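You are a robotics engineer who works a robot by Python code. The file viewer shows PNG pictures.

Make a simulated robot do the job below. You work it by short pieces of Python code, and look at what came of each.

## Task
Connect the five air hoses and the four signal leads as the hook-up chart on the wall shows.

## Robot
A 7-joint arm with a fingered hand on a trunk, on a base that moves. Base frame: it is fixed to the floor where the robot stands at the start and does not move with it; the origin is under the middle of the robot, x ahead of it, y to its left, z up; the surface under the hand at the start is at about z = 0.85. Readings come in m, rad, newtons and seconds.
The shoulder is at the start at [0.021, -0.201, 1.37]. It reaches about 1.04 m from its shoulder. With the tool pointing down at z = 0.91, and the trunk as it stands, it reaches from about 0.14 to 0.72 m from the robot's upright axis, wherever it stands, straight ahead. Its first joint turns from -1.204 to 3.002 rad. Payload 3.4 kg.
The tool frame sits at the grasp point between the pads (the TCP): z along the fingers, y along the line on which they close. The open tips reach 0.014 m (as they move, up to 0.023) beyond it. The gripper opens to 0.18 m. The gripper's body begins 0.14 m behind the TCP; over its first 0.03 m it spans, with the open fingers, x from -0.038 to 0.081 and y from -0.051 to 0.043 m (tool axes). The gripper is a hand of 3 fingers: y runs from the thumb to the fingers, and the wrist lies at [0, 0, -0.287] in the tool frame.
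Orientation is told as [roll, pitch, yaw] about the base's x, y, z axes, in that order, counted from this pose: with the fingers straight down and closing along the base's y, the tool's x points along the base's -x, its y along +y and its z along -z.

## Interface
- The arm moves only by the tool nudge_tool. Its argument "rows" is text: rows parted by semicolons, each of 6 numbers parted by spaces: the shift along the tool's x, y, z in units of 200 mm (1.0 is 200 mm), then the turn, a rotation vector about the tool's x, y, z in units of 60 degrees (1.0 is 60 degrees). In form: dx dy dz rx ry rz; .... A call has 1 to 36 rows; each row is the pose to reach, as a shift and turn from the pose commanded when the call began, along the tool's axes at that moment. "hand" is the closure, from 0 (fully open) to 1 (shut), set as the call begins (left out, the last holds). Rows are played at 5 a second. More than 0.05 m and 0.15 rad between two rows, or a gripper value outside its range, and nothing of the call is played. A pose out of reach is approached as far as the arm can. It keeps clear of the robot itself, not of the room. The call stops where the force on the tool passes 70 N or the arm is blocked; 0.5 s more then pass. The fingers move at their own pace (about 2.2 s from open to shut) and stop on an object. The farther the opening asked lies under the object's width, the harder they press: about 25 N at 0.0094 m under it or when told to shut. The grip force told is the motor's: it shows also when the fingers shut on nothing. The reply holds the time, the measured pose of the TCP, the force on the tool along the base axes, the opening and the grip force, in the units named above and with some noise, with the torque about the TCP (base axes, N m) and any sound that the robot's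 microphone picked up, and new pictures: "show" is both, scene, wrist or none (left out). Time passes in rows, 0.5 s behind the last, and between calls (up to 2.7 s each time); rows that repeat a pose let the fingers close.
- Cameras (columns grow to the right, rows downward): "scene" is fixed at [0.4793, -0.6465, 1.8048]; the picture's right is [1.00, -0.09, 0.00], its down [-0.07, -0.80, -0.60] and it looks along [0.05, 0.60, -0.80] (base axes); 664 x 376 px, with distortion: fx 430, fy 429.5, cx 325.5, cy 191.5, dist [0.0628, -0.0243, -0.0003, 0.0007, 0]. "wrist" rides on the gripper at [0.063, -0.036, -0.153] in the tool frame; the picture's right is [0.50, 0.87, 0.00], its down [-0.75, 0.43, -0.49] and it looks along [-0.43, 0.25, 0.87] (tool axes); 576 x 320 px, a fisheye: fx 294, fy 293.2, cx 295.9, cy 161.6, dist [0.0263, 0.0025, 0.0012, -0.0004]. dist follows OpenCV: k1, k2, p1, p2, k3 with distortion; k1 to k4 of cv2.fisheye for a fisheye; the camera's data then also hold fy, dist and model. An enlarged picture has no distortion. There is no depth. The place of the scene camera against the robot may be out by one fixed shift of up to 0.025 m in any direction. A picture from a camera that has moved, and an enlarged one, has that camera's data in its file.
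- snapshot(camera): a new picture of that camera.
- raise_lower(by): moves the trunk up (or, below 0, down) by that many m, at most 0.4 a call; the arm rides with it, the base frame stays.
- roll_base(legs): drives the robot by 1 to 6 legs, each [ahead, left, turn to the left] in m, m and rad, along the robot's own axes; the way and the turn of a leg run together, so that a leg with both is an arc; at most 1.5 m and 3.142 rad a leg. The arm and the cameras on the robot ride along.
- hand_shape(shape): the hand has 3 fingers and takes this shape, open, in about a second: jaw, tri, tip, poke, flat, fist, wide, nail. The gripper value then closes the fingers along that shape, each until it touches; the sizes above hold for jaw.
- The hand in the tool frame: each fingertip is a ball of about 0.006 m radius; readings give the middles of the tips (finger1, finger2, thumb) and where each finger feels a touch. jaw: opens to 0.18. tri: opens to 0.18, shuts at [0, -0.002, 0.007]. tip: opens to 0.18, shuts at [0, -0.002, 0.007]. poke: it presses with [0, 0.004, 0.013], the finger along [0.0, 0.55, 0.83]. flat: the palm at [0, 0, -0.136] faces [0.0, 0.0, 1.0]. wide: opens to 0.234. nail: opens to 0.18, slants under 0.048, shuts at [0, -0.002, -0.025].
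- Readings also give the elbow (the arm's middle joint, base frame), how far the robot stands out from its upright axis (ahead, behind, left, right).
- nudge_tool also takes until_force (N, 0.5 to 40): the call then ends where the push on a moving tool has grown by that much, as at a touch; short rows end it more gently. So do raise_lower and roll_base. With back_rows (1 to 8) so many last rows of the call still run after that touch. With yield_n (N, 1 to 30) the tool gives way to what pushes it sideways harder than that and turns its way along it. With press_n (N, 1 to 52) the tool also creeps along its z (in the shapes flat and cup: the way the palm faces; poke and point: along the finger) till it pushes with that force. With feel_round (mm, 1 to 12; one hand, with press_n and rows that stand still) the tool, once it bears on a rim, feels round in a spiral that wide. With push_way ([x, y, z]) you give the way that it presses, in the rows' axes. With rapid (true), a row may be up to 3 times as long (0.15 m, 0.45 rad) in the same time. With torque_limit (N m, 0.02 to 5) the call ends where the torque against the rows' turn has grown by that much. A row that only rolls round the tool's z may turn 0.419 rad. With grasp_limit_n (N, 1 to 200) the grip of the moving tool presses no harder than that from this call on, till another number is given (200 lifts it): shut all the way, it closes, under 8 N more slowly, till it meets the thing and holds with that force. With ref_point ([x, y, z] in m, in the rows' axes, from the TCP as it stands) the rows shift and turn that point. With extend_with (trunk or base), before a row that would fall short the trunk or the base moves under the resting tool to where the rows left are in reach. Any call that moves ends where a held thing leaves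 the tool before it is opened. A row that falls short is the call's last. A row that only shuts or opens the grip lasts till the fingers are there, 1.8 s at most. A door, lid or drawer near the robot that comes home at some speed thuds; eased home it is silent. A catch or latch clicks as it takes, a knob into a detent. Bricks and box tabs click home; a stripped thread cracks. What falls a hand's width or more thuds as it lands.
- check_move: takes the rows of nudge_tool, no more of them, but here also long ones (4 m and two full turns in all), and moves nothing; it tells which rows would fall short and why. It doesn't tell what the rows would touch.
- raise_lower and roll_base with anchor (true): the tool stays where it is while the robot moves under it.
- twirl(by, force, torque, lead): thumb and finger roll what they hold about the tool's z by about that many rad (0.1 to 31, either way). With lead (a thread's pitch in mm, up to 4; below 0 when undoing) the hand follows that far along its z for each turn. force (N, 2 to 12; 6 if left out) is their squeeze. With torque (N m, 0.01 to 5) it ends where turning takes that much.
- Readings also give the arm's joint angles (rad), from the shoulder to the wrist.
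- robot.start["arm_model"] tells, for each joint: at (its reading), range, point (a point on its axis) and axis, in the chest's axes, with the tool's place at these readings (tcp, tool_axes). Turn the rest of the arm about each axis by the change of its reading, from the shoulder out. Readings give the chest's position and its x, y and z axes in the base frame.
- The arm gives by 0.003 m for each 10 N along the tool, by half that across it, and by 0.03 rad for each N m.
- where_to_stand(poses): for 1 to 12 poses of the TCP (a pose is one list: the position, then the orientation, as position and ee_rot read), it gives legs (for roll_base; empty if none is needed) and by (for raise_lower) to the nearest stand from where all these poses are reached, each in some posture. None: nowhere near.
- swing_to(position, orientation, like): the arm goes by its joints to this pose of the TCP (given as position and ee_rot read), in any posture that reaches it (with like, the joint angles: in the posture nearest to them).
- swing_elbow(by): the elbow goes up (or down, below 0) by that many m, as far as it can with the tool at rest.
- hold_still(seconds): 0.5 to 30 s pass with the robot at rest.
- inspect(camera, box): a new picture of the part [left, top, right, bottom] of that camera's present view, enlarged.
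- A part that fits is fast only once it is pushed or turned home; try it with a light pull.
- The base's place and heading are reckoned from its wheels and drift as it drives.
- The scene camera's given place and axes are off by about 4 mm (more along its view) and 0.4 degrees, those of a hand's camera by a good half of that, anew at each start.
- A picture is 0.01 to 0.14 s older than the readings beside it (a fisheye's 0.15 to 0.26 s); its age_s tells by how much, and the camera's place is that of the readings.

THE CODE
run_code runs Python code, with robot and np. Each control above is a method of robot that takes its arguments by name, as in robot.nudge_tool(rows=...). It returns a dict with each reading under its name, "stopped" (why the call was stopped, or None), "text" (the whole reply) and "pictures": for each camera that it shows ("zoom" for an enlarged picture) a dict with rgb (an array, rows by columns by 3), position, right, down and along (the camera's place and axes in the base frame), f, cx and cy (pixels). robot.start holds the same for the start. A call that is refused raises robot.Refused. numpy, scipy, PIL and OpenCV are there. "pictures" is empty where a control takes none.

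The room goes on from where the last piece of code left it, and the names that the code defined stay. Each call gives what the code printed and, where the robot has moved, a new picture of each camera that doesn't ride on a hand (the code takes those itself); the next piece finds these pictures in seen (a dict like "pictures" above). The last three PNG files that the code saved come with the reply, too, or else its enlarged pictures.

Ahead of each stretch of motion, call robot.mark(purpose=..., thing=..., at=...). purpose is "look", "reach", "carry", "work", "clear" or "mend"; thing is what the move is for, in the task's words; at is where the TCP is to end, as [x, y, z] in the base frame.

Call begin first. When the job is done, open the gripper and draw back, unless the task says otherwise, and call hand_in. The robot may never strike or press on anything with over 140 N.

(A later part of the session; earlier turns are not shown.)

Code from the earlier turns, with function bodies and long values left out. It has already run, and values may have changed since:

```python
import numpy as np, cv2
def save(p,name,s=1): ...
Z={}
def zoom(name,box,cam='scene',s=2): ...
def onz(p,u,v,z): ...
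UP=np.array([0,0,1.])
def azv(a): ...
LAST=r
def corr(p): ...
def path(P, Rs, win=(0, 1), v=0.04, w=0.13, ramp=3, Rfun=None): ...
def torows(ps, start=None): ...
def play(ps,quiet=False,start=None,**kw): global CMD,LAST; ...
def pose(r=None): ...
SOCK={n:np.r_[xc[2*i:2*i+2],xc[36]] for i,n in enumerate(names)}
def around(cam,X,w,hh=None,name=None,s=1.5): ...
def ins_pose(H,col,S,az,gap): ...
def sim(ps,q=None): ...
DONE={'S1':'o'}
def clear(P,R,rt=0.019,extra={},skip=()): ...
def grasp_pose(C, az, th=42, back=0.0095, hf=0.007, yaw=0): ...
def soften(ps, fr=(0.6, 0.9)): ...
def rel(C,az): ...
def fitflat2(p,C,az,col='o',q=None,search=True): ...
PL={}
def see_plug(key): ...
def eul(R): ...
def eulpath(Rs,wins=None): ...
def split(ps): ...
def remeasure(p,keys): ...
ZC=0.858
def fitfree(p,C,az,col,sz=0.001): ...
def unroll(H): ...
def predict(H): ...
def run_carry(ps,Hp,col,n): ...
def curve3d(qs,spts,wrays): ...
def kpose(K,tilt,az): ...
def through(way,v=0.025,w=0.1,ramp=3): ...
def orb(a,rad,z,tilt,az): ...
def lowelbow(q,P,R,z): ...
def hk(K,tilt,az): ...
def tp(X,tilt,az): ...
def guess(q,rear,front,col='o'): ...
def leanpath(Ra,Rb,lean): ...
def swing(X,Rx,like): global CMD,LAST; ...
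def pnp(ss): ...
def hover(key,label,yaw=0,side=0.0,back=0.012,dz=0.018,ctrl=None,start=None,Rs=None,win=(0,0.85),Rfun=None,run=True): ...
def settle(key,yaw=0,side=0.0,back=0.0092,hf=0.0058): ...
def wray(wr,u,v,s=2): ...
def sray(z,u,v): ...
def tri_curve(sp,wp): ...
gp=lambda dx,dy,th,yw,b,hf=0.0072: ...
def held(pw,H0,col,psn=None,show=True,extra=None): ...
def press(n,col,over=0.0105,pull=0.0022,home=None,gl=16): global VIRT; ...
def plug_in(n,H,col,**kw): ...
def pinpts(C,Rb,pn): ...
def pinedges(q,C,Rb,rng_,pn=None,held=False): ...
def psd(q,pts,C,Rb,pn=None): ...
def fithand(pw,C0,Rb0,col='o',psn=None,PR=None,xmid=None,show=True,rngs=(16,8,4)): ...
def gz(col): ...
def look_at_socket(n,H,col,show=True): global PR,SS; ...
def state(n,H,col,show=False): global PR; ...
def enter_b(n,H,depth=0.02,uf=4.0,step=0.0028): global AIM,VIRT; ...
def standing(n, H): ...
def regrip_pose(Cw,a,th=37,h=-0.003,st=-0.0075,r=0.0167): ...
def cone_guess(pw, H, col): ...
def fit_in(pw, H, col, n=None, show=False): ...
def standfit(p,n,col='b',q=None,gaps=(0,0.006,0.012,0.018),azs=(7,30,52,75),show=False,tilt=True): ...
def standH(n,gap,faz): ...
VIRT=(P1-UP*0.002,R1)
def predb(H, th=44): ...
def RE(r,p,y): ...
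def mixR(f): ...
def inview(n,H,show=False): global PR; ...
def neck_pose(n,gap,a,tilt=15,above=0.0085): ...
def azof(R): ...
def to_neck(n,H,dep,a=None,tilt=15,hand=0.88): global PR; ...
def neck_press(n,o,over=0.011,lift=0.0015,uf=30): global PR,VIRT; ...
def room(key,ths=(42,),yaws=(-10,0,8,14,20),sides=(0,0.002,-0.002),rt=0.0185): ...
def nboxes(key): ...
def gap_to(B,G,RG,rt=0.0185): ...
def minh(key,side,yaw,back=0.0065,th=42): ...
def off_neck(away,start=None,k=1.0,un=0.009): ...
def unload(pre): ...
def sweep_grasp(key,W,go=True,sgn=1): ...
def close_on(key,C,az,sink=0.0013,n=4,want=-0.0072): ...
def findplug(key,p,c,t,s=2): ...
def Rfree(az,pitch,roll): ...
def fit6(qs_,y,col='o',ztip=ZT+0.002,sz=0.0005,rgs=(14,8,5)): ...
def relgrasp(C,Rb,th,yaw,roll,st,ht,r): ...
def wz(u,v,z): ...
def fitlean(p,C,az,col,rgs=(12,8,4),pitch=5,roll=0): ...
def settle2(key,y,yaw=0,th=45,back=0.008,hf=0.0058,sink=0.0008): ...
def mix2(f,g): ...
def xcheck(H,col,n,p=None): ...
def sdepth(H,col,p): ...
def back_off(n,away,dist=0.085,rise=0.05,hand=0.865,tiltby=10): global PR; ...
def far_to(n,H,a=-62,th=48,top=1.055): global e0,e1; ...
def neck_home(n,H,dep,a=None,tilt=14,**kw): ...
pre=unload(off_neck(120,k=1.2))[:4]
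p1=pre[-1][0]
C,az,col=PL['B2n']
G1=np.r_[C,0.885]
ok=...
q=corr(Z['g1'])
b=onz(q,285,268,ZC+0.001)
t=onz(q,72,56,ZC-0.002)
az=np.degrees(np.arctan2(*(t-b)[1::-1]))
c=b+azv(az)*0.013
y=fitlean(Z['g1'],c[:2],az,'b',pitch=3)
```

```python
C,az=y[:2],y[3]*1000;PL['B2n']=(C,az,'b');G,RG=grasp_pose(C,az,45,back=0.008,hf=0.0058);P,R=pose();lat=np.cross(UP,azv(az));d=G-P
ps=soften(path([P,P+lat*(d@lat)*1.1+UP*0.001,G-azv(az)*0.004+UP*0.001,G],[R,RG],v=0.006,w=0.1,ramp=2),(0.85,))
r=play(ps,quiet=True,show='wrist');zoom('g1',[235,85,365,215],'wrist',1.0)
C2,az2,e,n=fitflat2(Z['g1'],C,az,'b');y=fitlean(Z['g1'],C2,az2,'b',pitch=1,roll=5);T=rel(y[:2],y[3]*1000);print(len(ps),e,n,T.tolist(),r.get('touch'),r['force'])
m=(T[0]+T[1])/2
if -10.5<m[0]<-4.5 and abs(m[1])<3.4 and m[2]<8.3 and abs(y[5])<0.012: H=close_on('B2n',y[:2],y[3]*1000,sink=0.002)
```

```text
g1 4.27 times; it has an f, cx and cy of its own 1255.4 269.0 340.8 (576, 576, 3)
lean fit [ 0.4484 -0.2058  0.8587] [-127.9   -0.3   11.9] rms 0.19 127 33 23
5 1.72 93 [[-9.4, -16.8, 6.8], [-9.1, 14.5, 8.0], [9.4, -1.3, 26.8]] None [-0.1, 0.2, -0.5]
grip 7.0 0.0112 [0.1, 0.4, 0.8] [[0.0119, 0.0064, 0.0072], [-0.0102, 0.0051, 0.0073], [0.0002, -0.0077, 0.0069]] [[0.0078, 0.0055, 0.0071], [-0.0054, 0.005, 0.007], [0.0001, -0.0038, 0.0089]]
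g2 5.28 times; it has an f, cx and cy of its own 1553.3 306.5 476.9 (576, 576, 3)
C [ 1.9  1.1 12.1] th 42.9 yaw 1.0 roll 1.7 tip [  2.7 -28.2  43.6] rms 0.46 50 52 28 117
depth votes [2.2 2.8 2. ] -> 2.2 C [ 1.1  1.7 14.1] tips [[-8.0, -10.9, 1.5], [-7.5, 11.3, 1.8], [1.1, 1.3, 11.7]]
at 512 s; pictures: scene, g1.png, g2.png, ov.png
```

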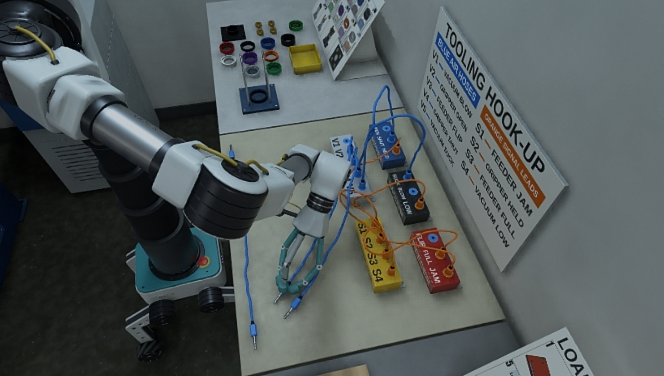

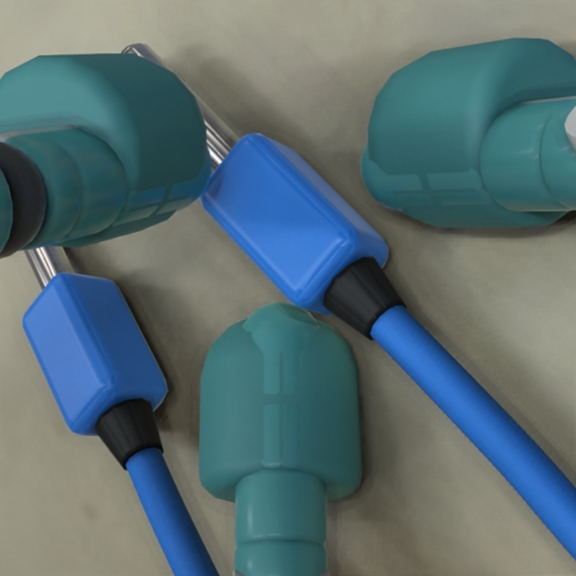

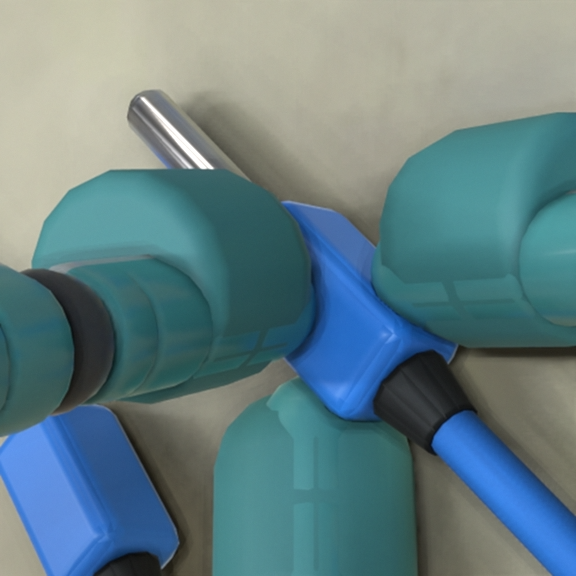

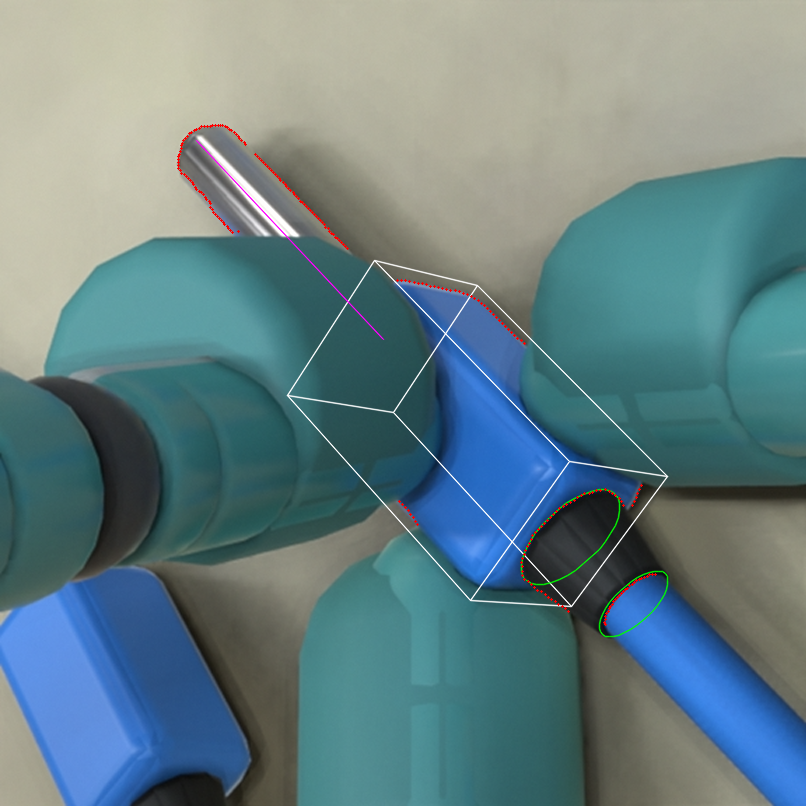

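```python
Hp=predb(H,33);Pi,Ri=ins_pose(Hp,'b',SOCK['OPEN'],-46,0.016);p0,Ra=pose();e0=np.degrees(eul(Ra));e1=np.degrees(eul(Ri));print(e0,e1,Pi)
way=[(p0,Ra),(p0+np.array([-0.005,0.014,0.035]),mix2(0.02,0.01)),(np.array([0.44,-0.115,0.97]),mix2(0.12,0.08)),(np.array([0.44,0.05,1.035]),mix2(0.3,0.36)),(np.array([0.485,0.215,1.05]),mix2(0.5,0.75)),(np.array([0.59,0.315,1.05]),mix2(0.74,1.05))]
ps=through(way,v=0.038,w=0.13);t=robot.check_move(rows=torows(ps)[0])['text'];s_=sim(ps);print(len(ps),t[:22],s_[-1].round(2),s_[:,5].max(),s_[:,6].max(),min(clear(*x,0.011) for x in ps))
rest=through([way[-1],(Pi,Ri)]) + through([(Pi,Ri),neck_pose('OPEN',0.0,-46,15)]);s2=sim(rest,s_[-1,:7]);print(s2[[len(rest)//2,-1]].round(2),s2[:,7].max())
if 'every row' in t and s_[:,5].max()<-0.25 and s2[:,7].max()<0.002:
    robot.mark(purpose='carry',thing='air hose plug to OPEN',at=(Pi-UP*0.046).round(4).tolist())
    r=play(ps,show='wrist');save(r['pictures']['wrist'],'w.png',1.5);zoom('z1',[280,40,460,230],'scene',2);gz('b');H=held(Z['g2'],H,'b',show=True)
```

```text
[-45.325  -0.051 -36.688] [  33.       -1.0161 -136.    ] [0.7614 0.2713 0.9621]
21 every row is in reach
 [ 1.66  0.16 -1.83  1.63  1.53 -1.51  2.52  0.    0.47  0.02  1.41] -1.381414023247428 2.5226307071183376 (np.float64(104.3), 'S')
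[[ 1.49 -0.08 -2.08  0.99  1.29 -1.41  2.17  0.    0.45  0.1   1.33]
 [ 1.43 -0.02 -1.94  0.82  1.46 -1.28  1.9   0.    0.45  0.08  1.32]] 8.484425984659524e-16
time: 517.2 | position: [0.5901, 0.3164, 1.0474] | ee_rot: [0.225, -0.016, -2.462] | force: [-0.3, -0.5, 0.3] | torque: [-0.02, 0.0, -0.03] | width: 0.0101 | gripper_force: 7.0 | fingertips: [[0.0116, 0.0048, 0.0059], [-0.0091, 0.0048, 0.0068], [0.0002, -0.0077, 0.0069]] | touch: [[0.0081, 0.0051, 0.0071], [-0.0058, 0.0046, 0.007], [-0.0006, -0.0024, 0.0094]] | joint angles: [1.681, 0.148, -1.838, 1.623, 1.543, -1.511, 2.532] | joints allow a turn about the tool's z of: [0.524, -5.411]
  n 21 err [-0.6773 -0.212  -0.1574] [-0.3255 -0.144  -0.2537] stopped None
z1 1.99 times; it has an f, cx and cy of its own 857.1 244.1 299.8 (377, 664, 3)
g2 5.28 times; it has an f, cx and cy of its own 1553.3 306.5 476.9 (576, 576, 3)
C [ 1.8  2.2 13.5] th 34.7 yaw 1.6 roll 0.4 tip [  3.  -22.2  48.8] rms 0.89 37 77 24 100
depth votes [ 2.2  1.  -0.5] -> 0.5 C [ 1.6  2.4 14. ] tips [[-7.7, -10.2, 2.7], [-7.6, 10.5, 2.0], [-0.1, 1.5, 12.3]]
at 517 s; pictures: scene, z1.png, g2.png, ov.png
```

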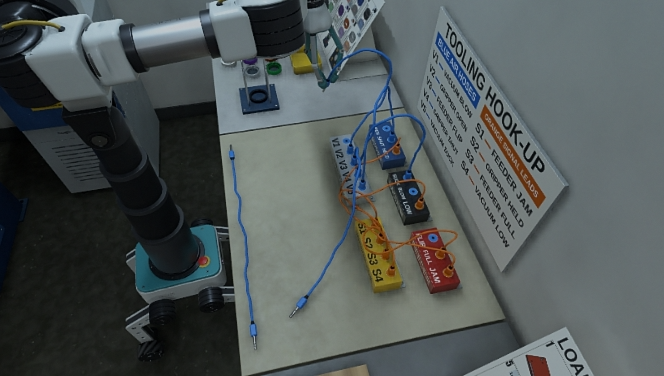

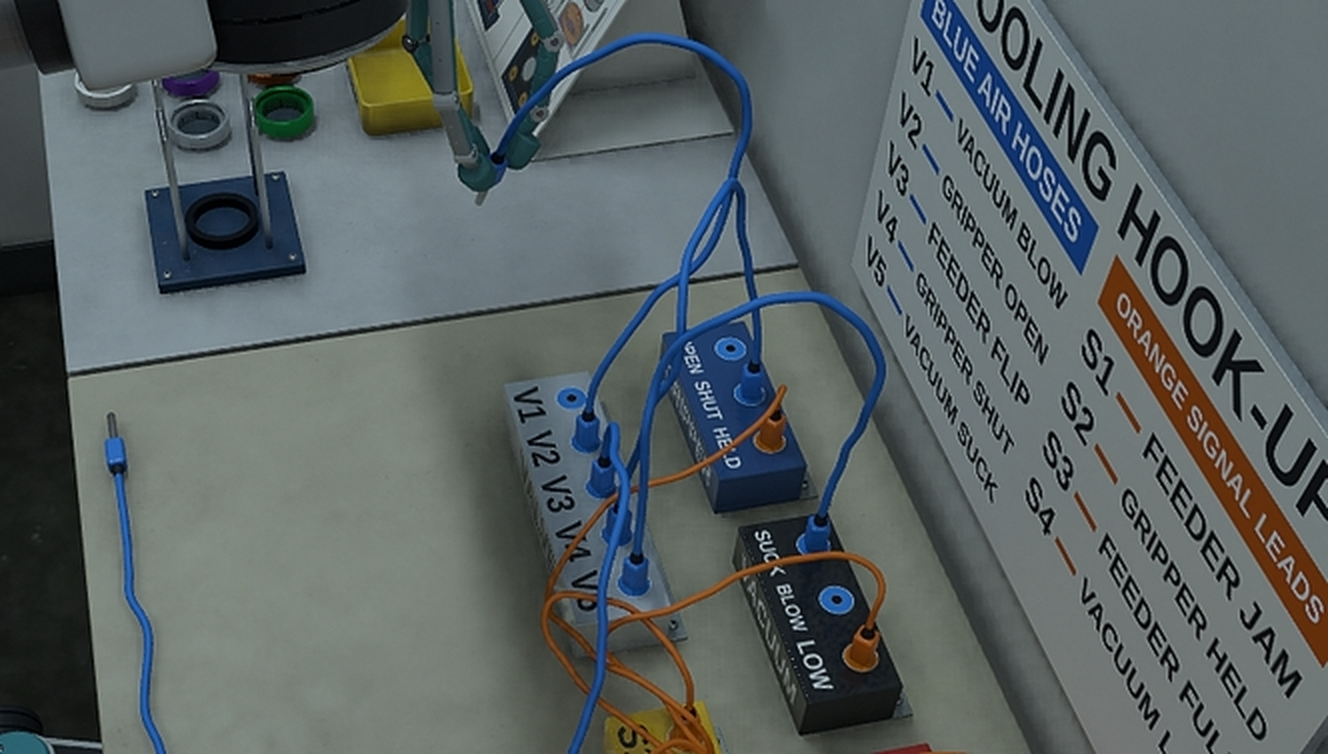

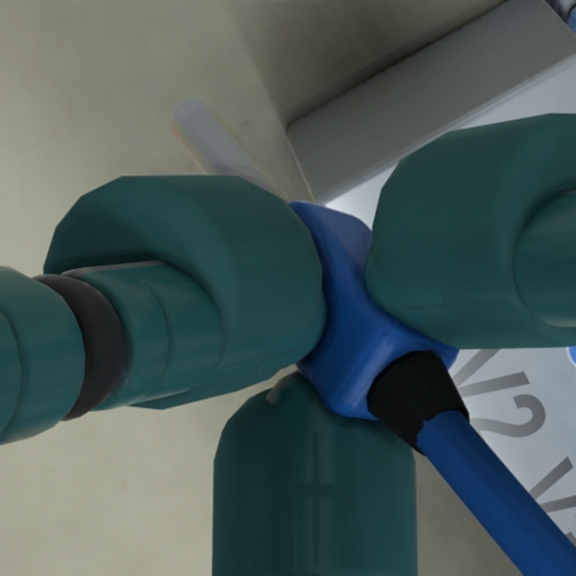

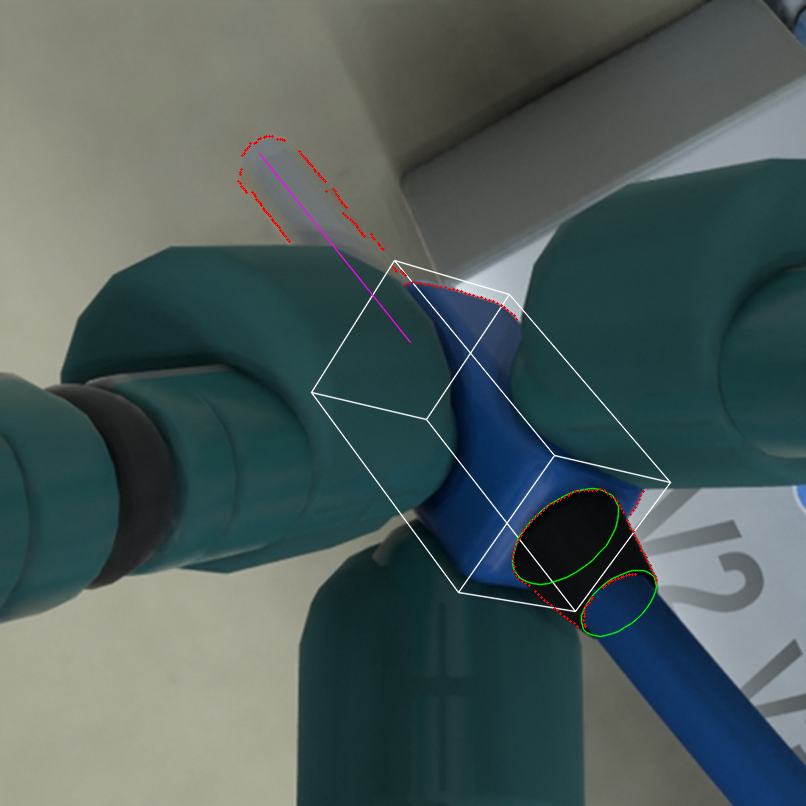

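```python
Hp=predb((H[0]-np.array([0,0.001,0.001]),H[1]),31);Pi,Ri=ins_pose(Hp,'b',SOCK['OPEN'],-48,0.016);p0,Ra=pose();e0=np.degrees(eul(Ra));e1=np.degrees(eul(Ri));print(e0,e1,Pi)
way=[(p0,Ra),(np.array([0.68,0.315,1.03]),mixR(0.5)),(Pi+np.array([-0.014,0.012,0.04]),mixR(0.97)),(Pi,Ri)]
ps=soften(through(way,v=0.03,w=0.13),(0.85,));t=robot.check_move(rows=torows(ps)[0])['text'];s_=sim(ps);print(len(ps),t[:22],s_[-1].round(2),min(clear(*x,0.011) for x in ps))
if 'every row' in t and s_[:,5].max()<-0.25:
    H=run_carry(ps,Hp,'b','OPEN');xcheck(H,'b','OPEN');zoom('z1',[320,50,470,200],'scene',2)
```

```text
[  12.9861   -0.8159 -141.2033] [  31.       -1.6198 -138.    ] [0.7622 0.2704 0.9617]
11 every row is in reach
 [ 1.49 -0.1  -2.08  0.91  1.34 -1.4   2.13  0.    0.45  0.12  1.33] (np.float64(38.1), 'plug SHUT')
time: 520.0 | position: [0.7637, 0.272, 0.9609] | ee_rot: [0.539, -0.028, -2.405] | force: [-0.2, -0.2, 0.2] | torque: [0.01, 0.03, 0.02] | width: 0.01 | gripper_force: 6.8 | fingertips: [[0.0116, 0.0048, 0.0059], [-0.0091, 0.0048, 0.0068], [0.0002, -0.0077, 0.0069]] | touch: [[0.0075, 0.0052, 0.0075], [-0.0059, 0.0042, 0.0064], [-0.0003, -0.0038, 0.0094]] | joint angles: [1.475, -0.119, -2.073, 0.881, 1.328, -1.41, 2.119] | joints allow a turn about the tool's z of: [0.873, -5.061]
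  n 11 err [2.479  0.8724 0.1837] [ 0.0601 -0.0453  0.2396] stopped None
g2 5.28 times; it has an f, cx and cy of its own 1553.3 306.5 476.9 (576, 576, 3)
pnp [-2.1  3.1  1.1  0.1 -0.   0.1] rms 0.48 ['V3', 'V4', 'OPEN', 'BLOW'] dP [-3.2 -2.2  0.5]
C [ 2.4  2.  12.3] th 34.0 yaw 1.7 roll -0.7 tip [  3.6 -22.   47.9] rms 0.35 9 78 27 60
depth votes [2.2 2.4 0.7] -> 1.6 C [ 1.8  2.4 13.7] tips [[-7.5, -10.0, 2.2], [-7.3, 10.7, 2.0], [0.0, 1.5, 12.2]]
tip-OPEN [-2.   0.7 17. ] dir [-0.033  0.041 -0.999]
z1 2.52 times; it has an f, cx and cy of its own 1085.7 157.8 355.2 (377, 664, 3)
at 520 s; pictures: scene, h2.png, ov2.png, z1.png
```

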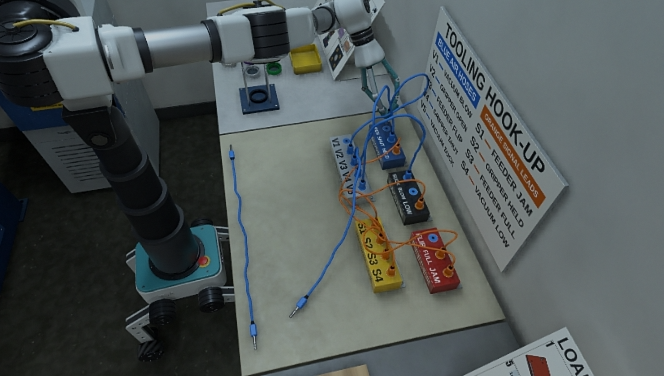

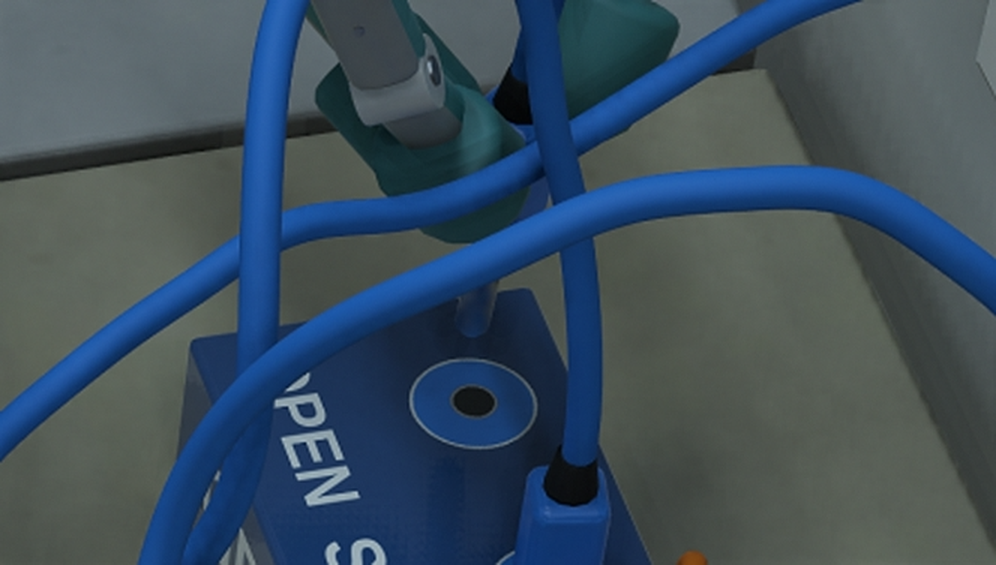

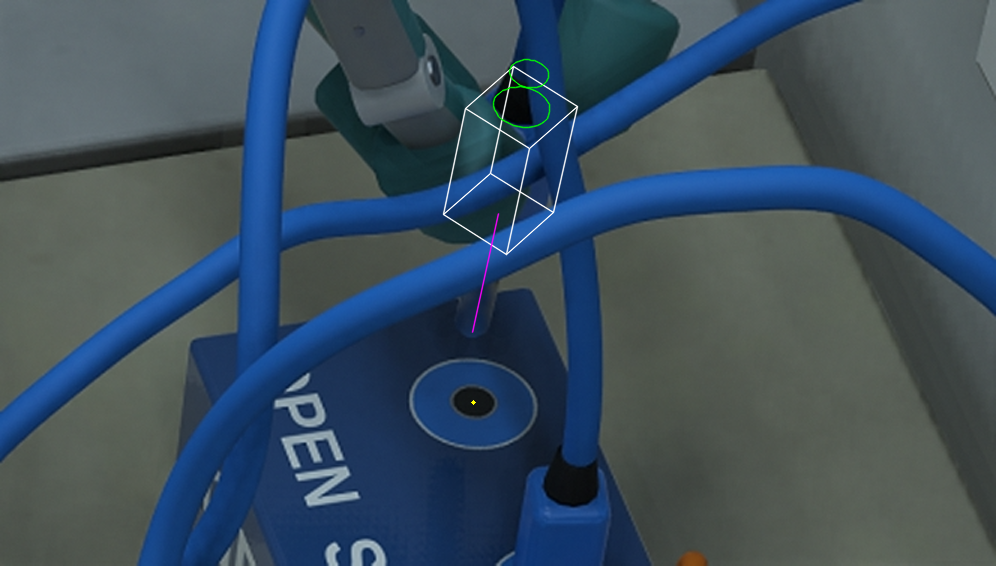

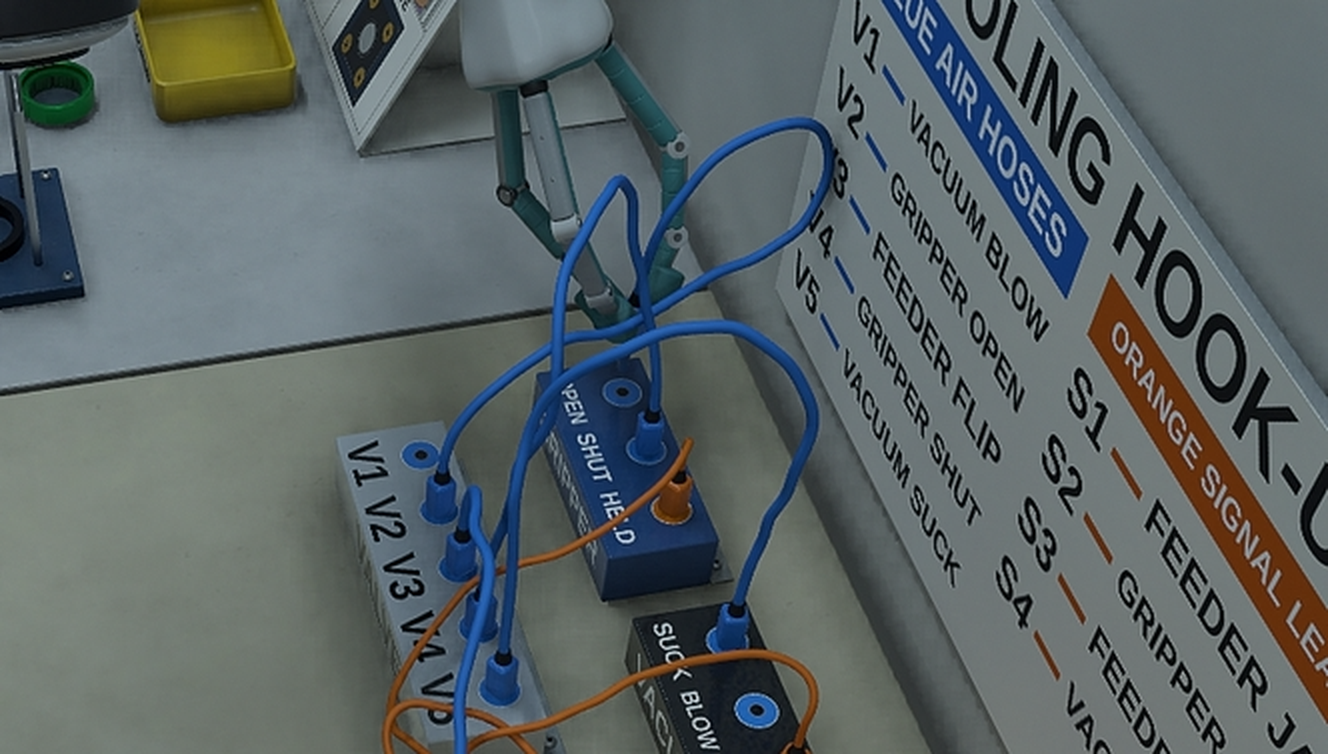

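```python
H=sdepth(H,'b',Z['h2'])
r=enter_b('OPEN',H,depth=0.018,uf=4.5)
H,dep=inview('OPEN',H,True);save(LAST['pictures']['wrist'],'w.png',1.5);zoom('z1',[335,60,445,170],'scene',2)
```

```text
scene depth fix [-0.4 -0. ] rms 0.46 16 6
enter: force [0.6, -0.5, -2.6] heard None stopped stopped in row 10: the force on the tool changed by as much as was asked; the commanded pose now lies on the row's line, as far along as the tool got [[0.0119, 0.0053, 0.0075], [-0.0109, 0.0049, 0.0068], [0.0002, -0.0077, 0.0069]]
pnp [-1.4  2.9  1.1  0.2  1.7 -0.8] rms 0.57 ['V3', 'OPEN', 'V5', 'SUCK'] dP [-2.2 -2.3  0.8]
g2 5.07 times; it has an f, cx and cy of its own 1490.5 266.1 403.0 (576, 576, 3)
depth 15.8 body off [ 0.7 -1. ] dir [-0.018  0.037 -0.999] tips [[-6.4, -10.6, 1.7], [-7.8, 12.2, 2.3], [0.2, 1.5, 12.4]] rms 0.45 13 71 15
z1 3.44 times; it has an f, cx and cy of its own 1479.6 111.2 450.2 (377, 664, 3)
at 523 s; pictures: scene, ov.png, w.png, z1.png
```

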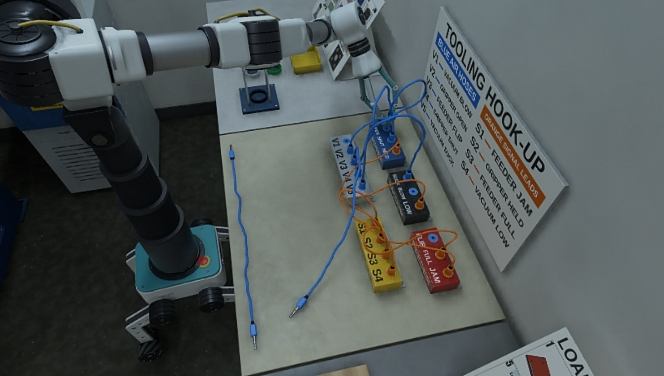

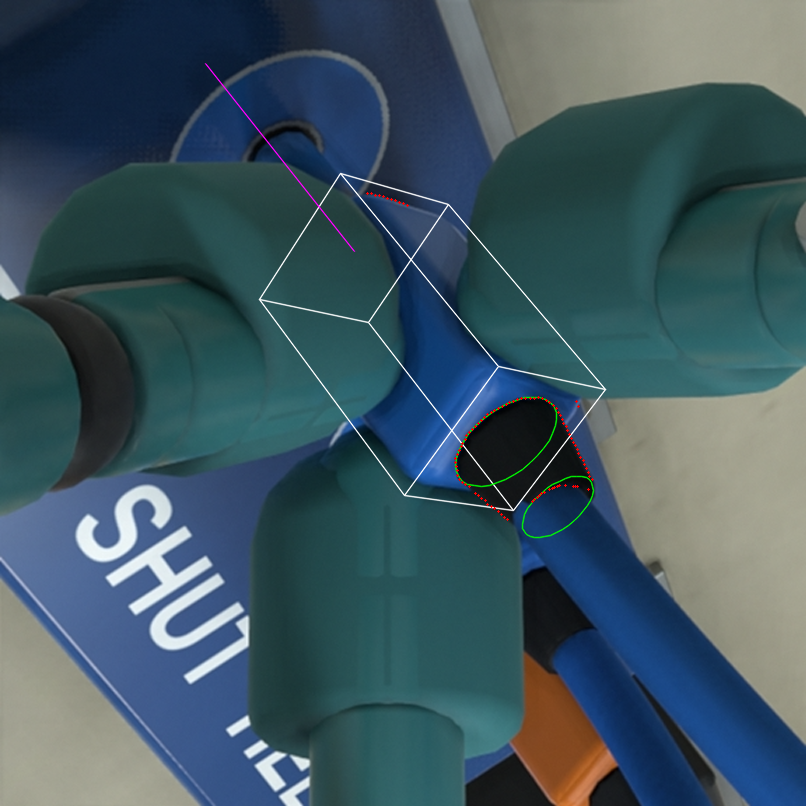

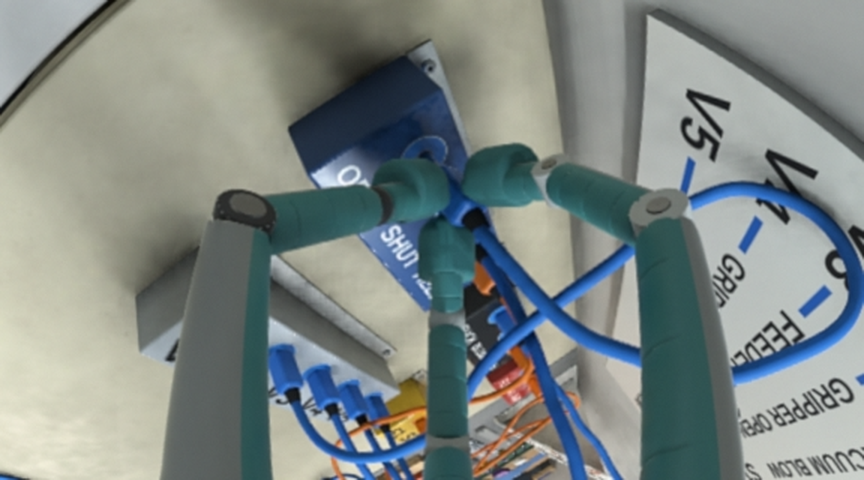

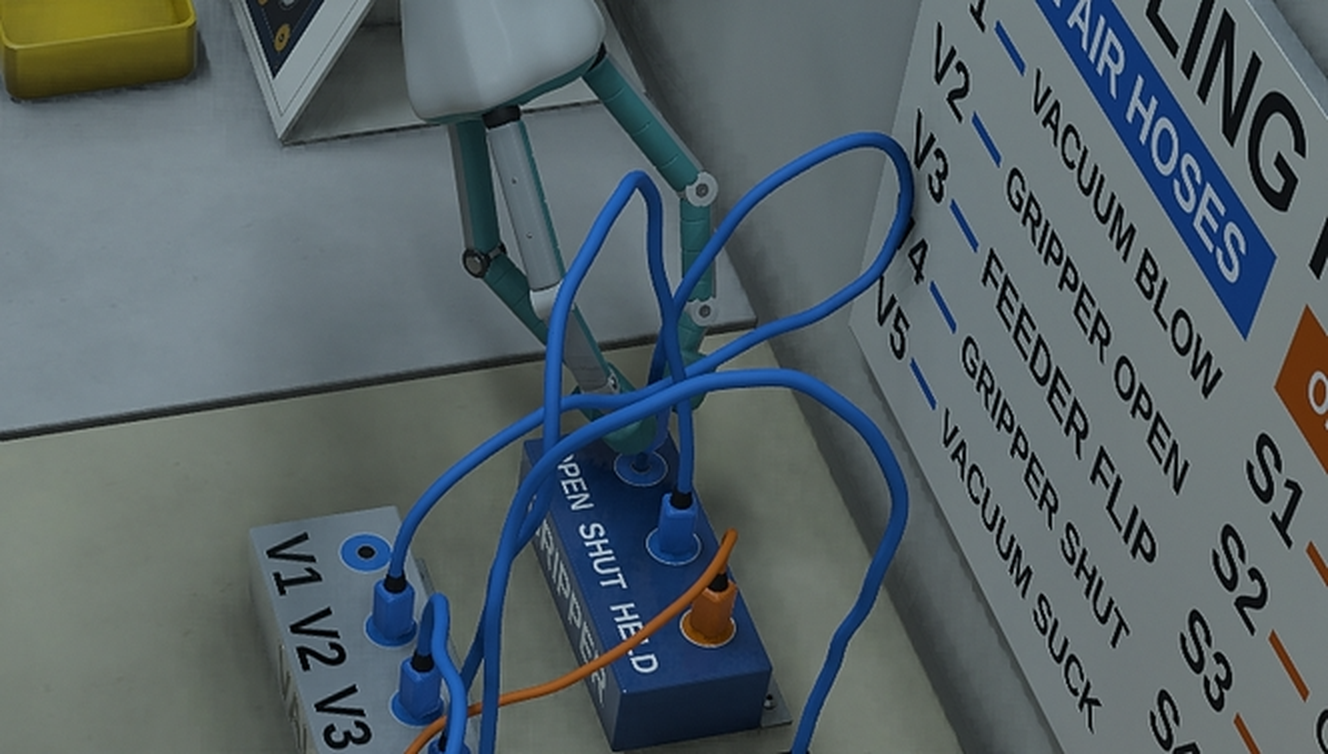

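```python
o=to_neck('OPEN',H,0.0152,a=-60,tilt=16);zoom('z1',[335,60,445,170],'scene',2)
```

```text
7 every row is in reach
 [ 1.43 -0.09 -1.91  0.67  1.48 -1.37  2.04  0.    0.45  0.12  1.31] (np.float64(14.9), 'G')
[-0.4, -0.1, 0.8] 0.0221 None None
pnp [-0.5  1.6  1.  -2.8  1.4  2.3] rms 0.70 ['V1', 'V2', 'V3', 'V4', 'OPEN', 'HELD', 'BLOW'] dP [-1.4 -1.8  0.4]
g2 4.64 times; it has an f, cx and cy of its own 1362.8 267.7 369.1 (576, 576, 3)
depth 14.8 body off [ 0.8 -0.3] dir [-0.014  0.01  -1.   ] tips [[-24.0, -13.5, -8.0], [-23.8, 15.6, -3.0], [-17.0, -3.4, 17.8]] rms 0.30 63 59 29
still to go [ 0.  -1.4 -0.5]
z1 3.44 times; it has an f, cx and cy of its own 1479.6 111.2 450.2 (377, 664, 3)
at 526 s; pictures: scene, g2.png, ov.png, z1.png
```

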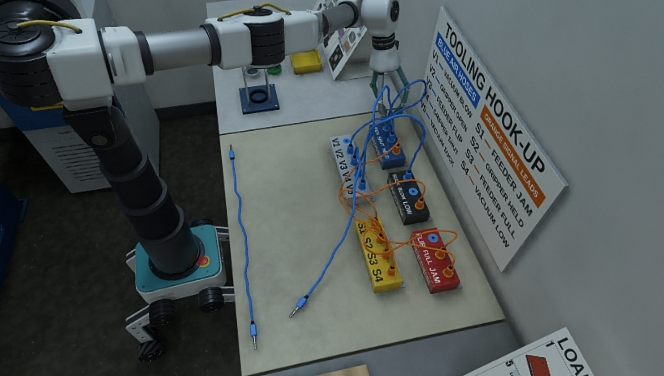

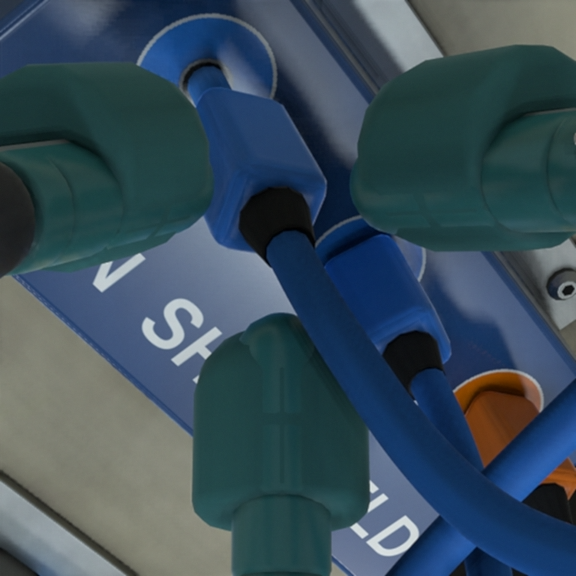

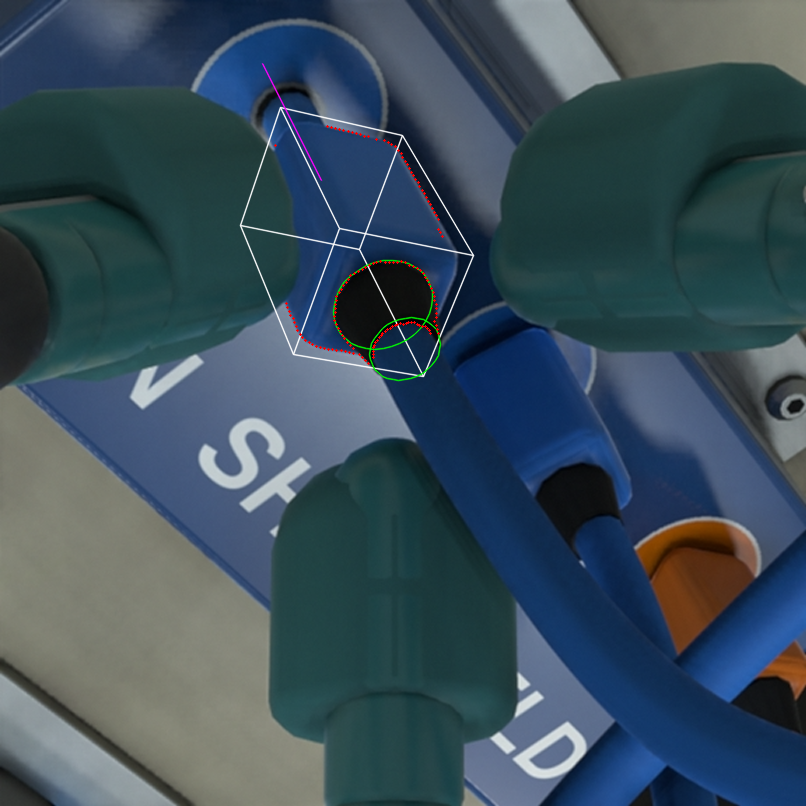

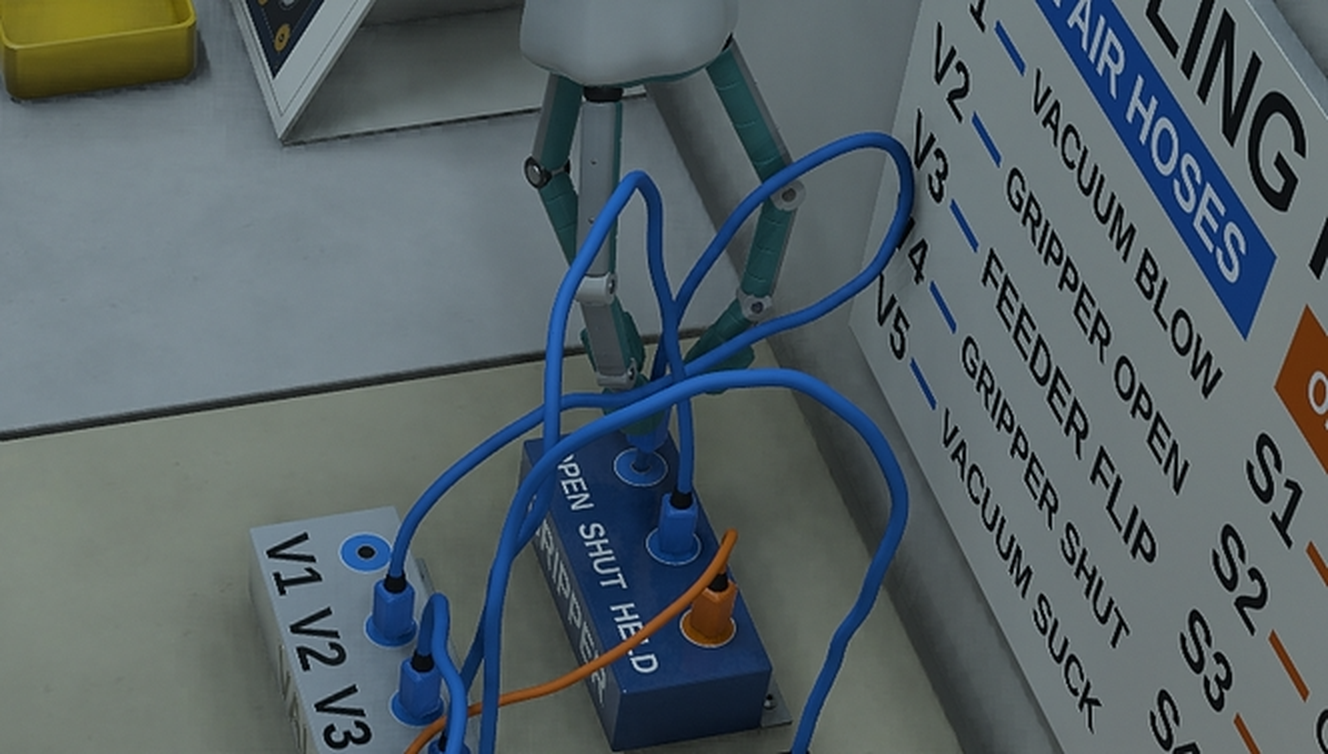

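```python
r=neck_press('OPEN',o,lift=0.001,over=0.012);zoom('z1',[335,60,445,170],'scene',2)
```

```text
force [0.6, 1.8, 17.6] heard snap stopped None grip 14.9 [[0.0058, 0.0042, 0.0081], [-0.0076, 0.0041, 0.0076], [-0.0002, -0.0066, 0.0065]]
pnp [-1.3  2.8  0.7  0.1  0.9 -0.3] rms 0.73 ['V1', 'V2', 'V3', 'V4', 'OPEN', 'HELD', 'SUCK', 'BLOW'] dP [-2.6 -1.7  0.8]
tips over the block, mm 33.2
g2 5.61 times; it has an f, cx and cy of its own 1650.8 263.9 384.8 (576, 576, 3)
z1 3.44 times; it has an f, cx and cy of its own 1479.6 111.2 450.2 (377, 664, 3)
at 529 s; pictures: scene, g2.png, h2.png, z1.png
```

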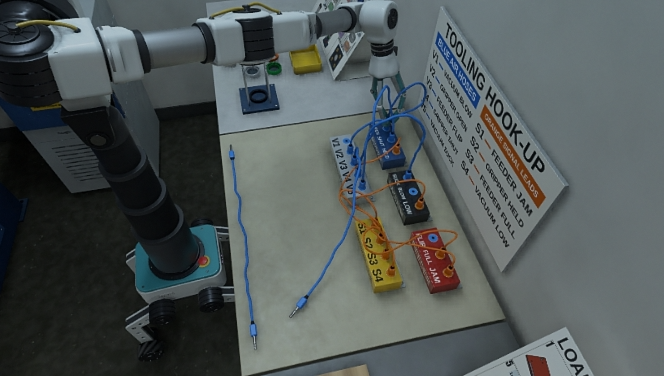

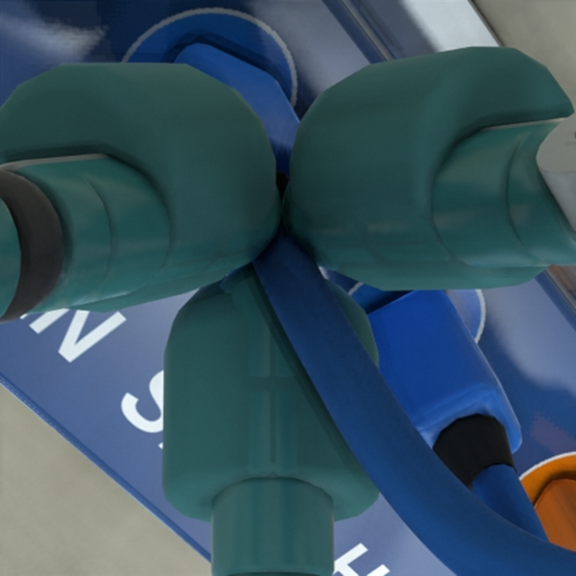

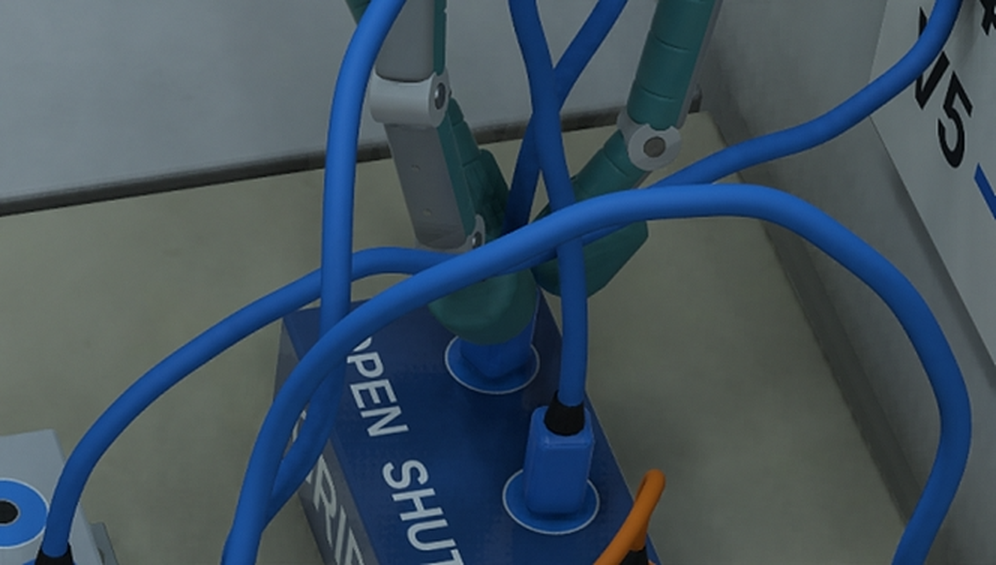

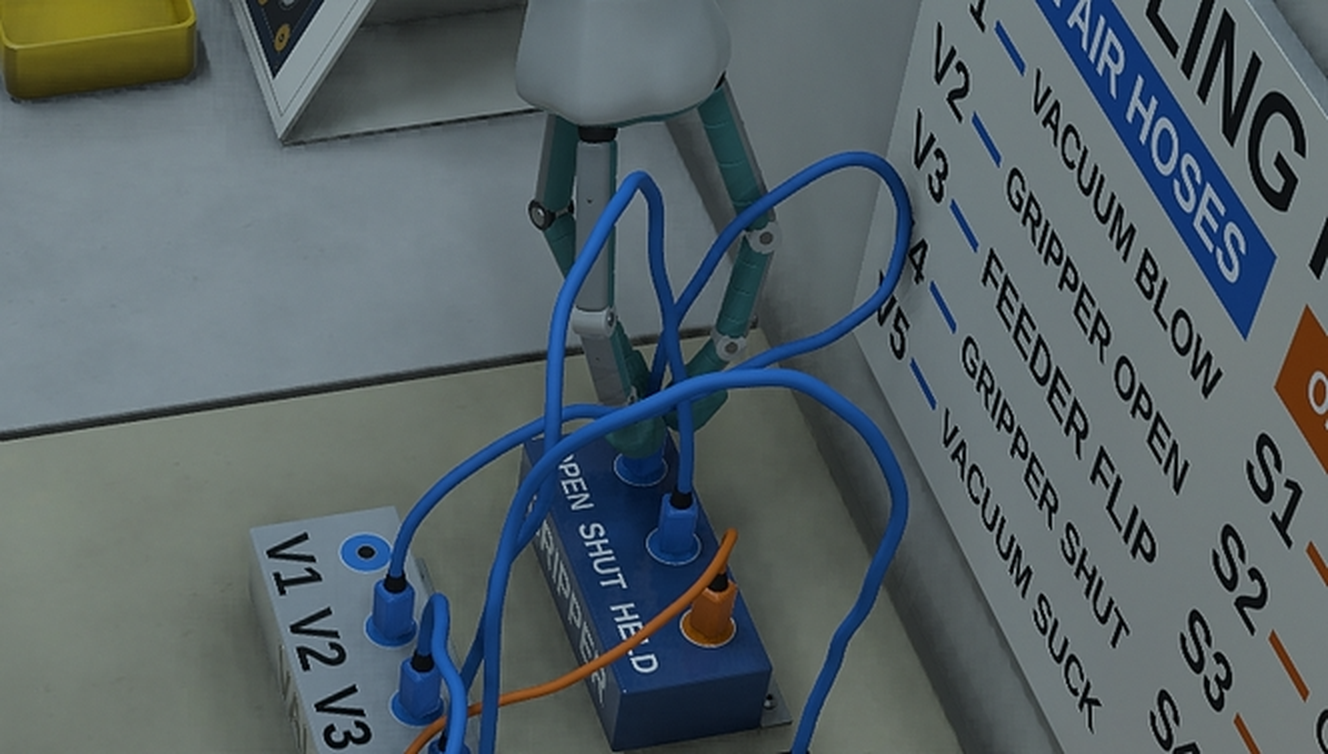

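```python
DONE['OPEN']='b'
r=back_off('OPEN',135,dist=0.075,rise=0.045,tiltby=0);zoom('z1',[320,60,470,210],'scene',2)
for n in ('OPEN','V2','V3'): standfit(around('scene',SOCK[n]+UP*0.018,70),n,gaps=(0,0.004))
remeasure(around('scene',np.r_[PL['B1f'][0],ZC],60),['B1f'])
```

```text
7 [-0.4, -0.9, 0.2] 0.0254 None None None
pnp [-0.2  2.4  0.9 -1.5  0.6  0.5] rms 0.43 ['V1', 'V2', 'OPEN', 'HELD', 'SUCK'] dP [-1.5 -2.2  0.8]
z1 2.52 times; it has an f, cx and cy of its own 1084.6 157.9 330.0 (377, 664, 3)
OPEN gap under plug mm -0.3 xy [ 0.1 -0. ] face az 52.6 edge pts 21
V2 gap under plug mm -0.1 xy [ 0.1 -0. ] face az 22.5 edge pts 76
V3 gap under plug mm -0.2 xy [ 0.3 -0. ] face az 19.3 edge pts 56
B1f [0.3043 0.2322] 97.4 0.63 79 moved [-1.7 -0.1]
at 531 s; pictures: scene, w.png, z1.png
```

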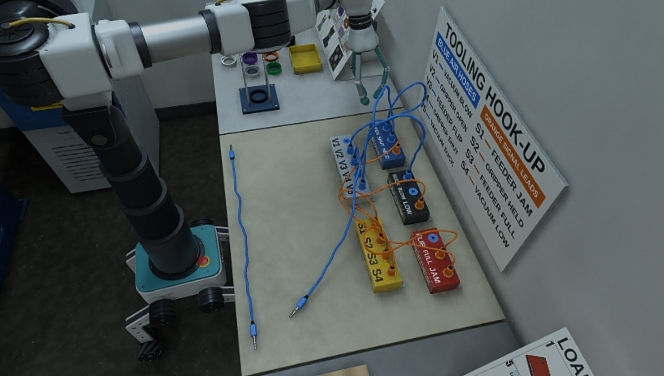

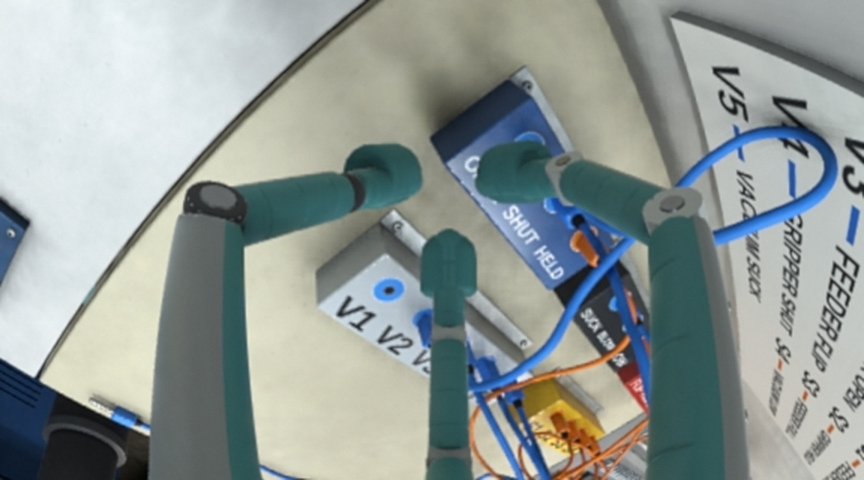

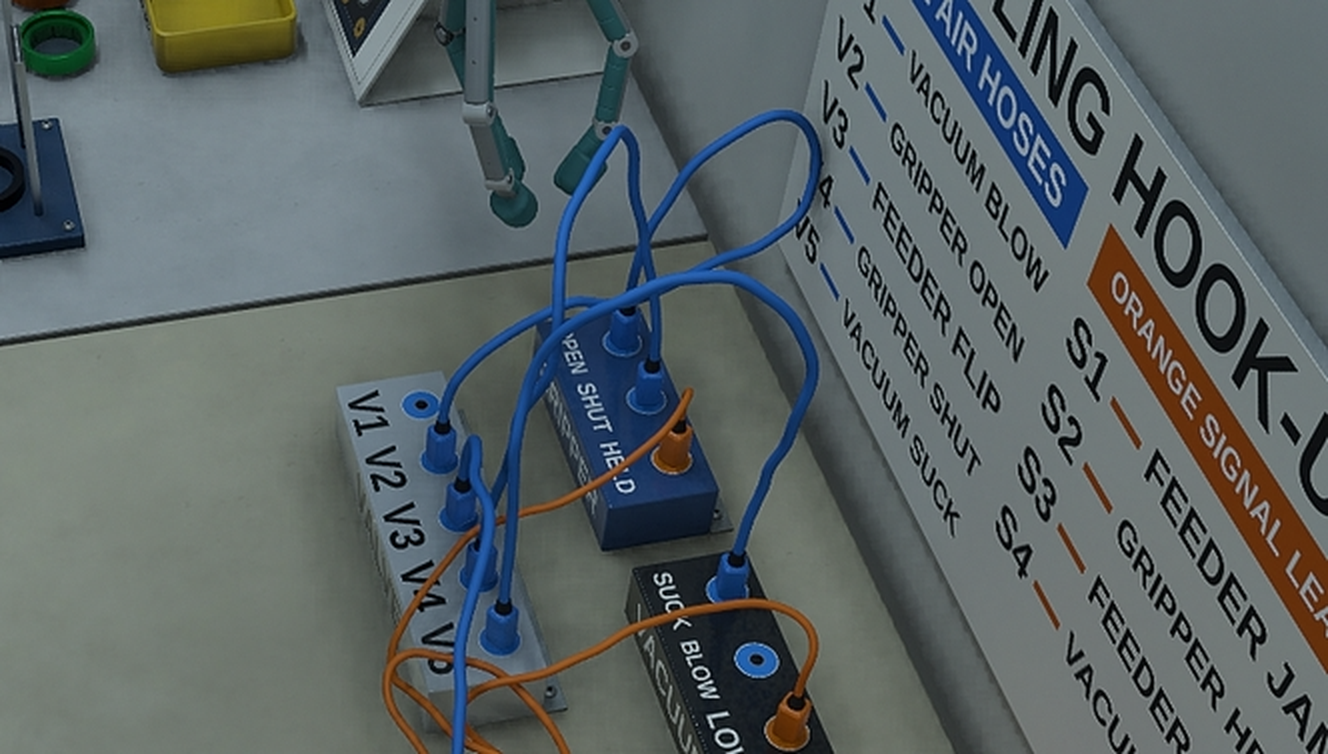

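```python
PL['B1f']=(PL['B1f'][0]+[0.002,0.0003],PL['B1f'][1],'b')
p0,Ra=pose();C,az,col=PL['B1f'];G1=np.r_[C,0.885]
ok=hover('B1f','far plug of the last air hose',yaw=5,back=0.009,th=44,ctrl=[p0+np.array([-0.08,0.0,0.03]),np.array([0.42,0.25,1.02])],win=(0.05,0.85));print(ok)
```

```text
14 min clearance (np.float64(70.1), 'plug OPEN')
[-0.4, -0.2, 0.2] None [0.857, 1.054, -1.819, 2.36, 0.848, -0.487, 2.902] [0.2974, -0.3057, 1.2272] None None
g1 3.66 times; it has an f, cx and cy of its own 1076.2 271.5 334.2 (576, 576, 3)
moved [-0.6  0.4] az 96.9 rms 0.41 79 [[-8.7, -14.9, 25.6], [-12.6, 15.5, 25.4], [10.1, 2.6, 45.8]]
True
at 534 s; pictures: scene, w.png, g1.png
```

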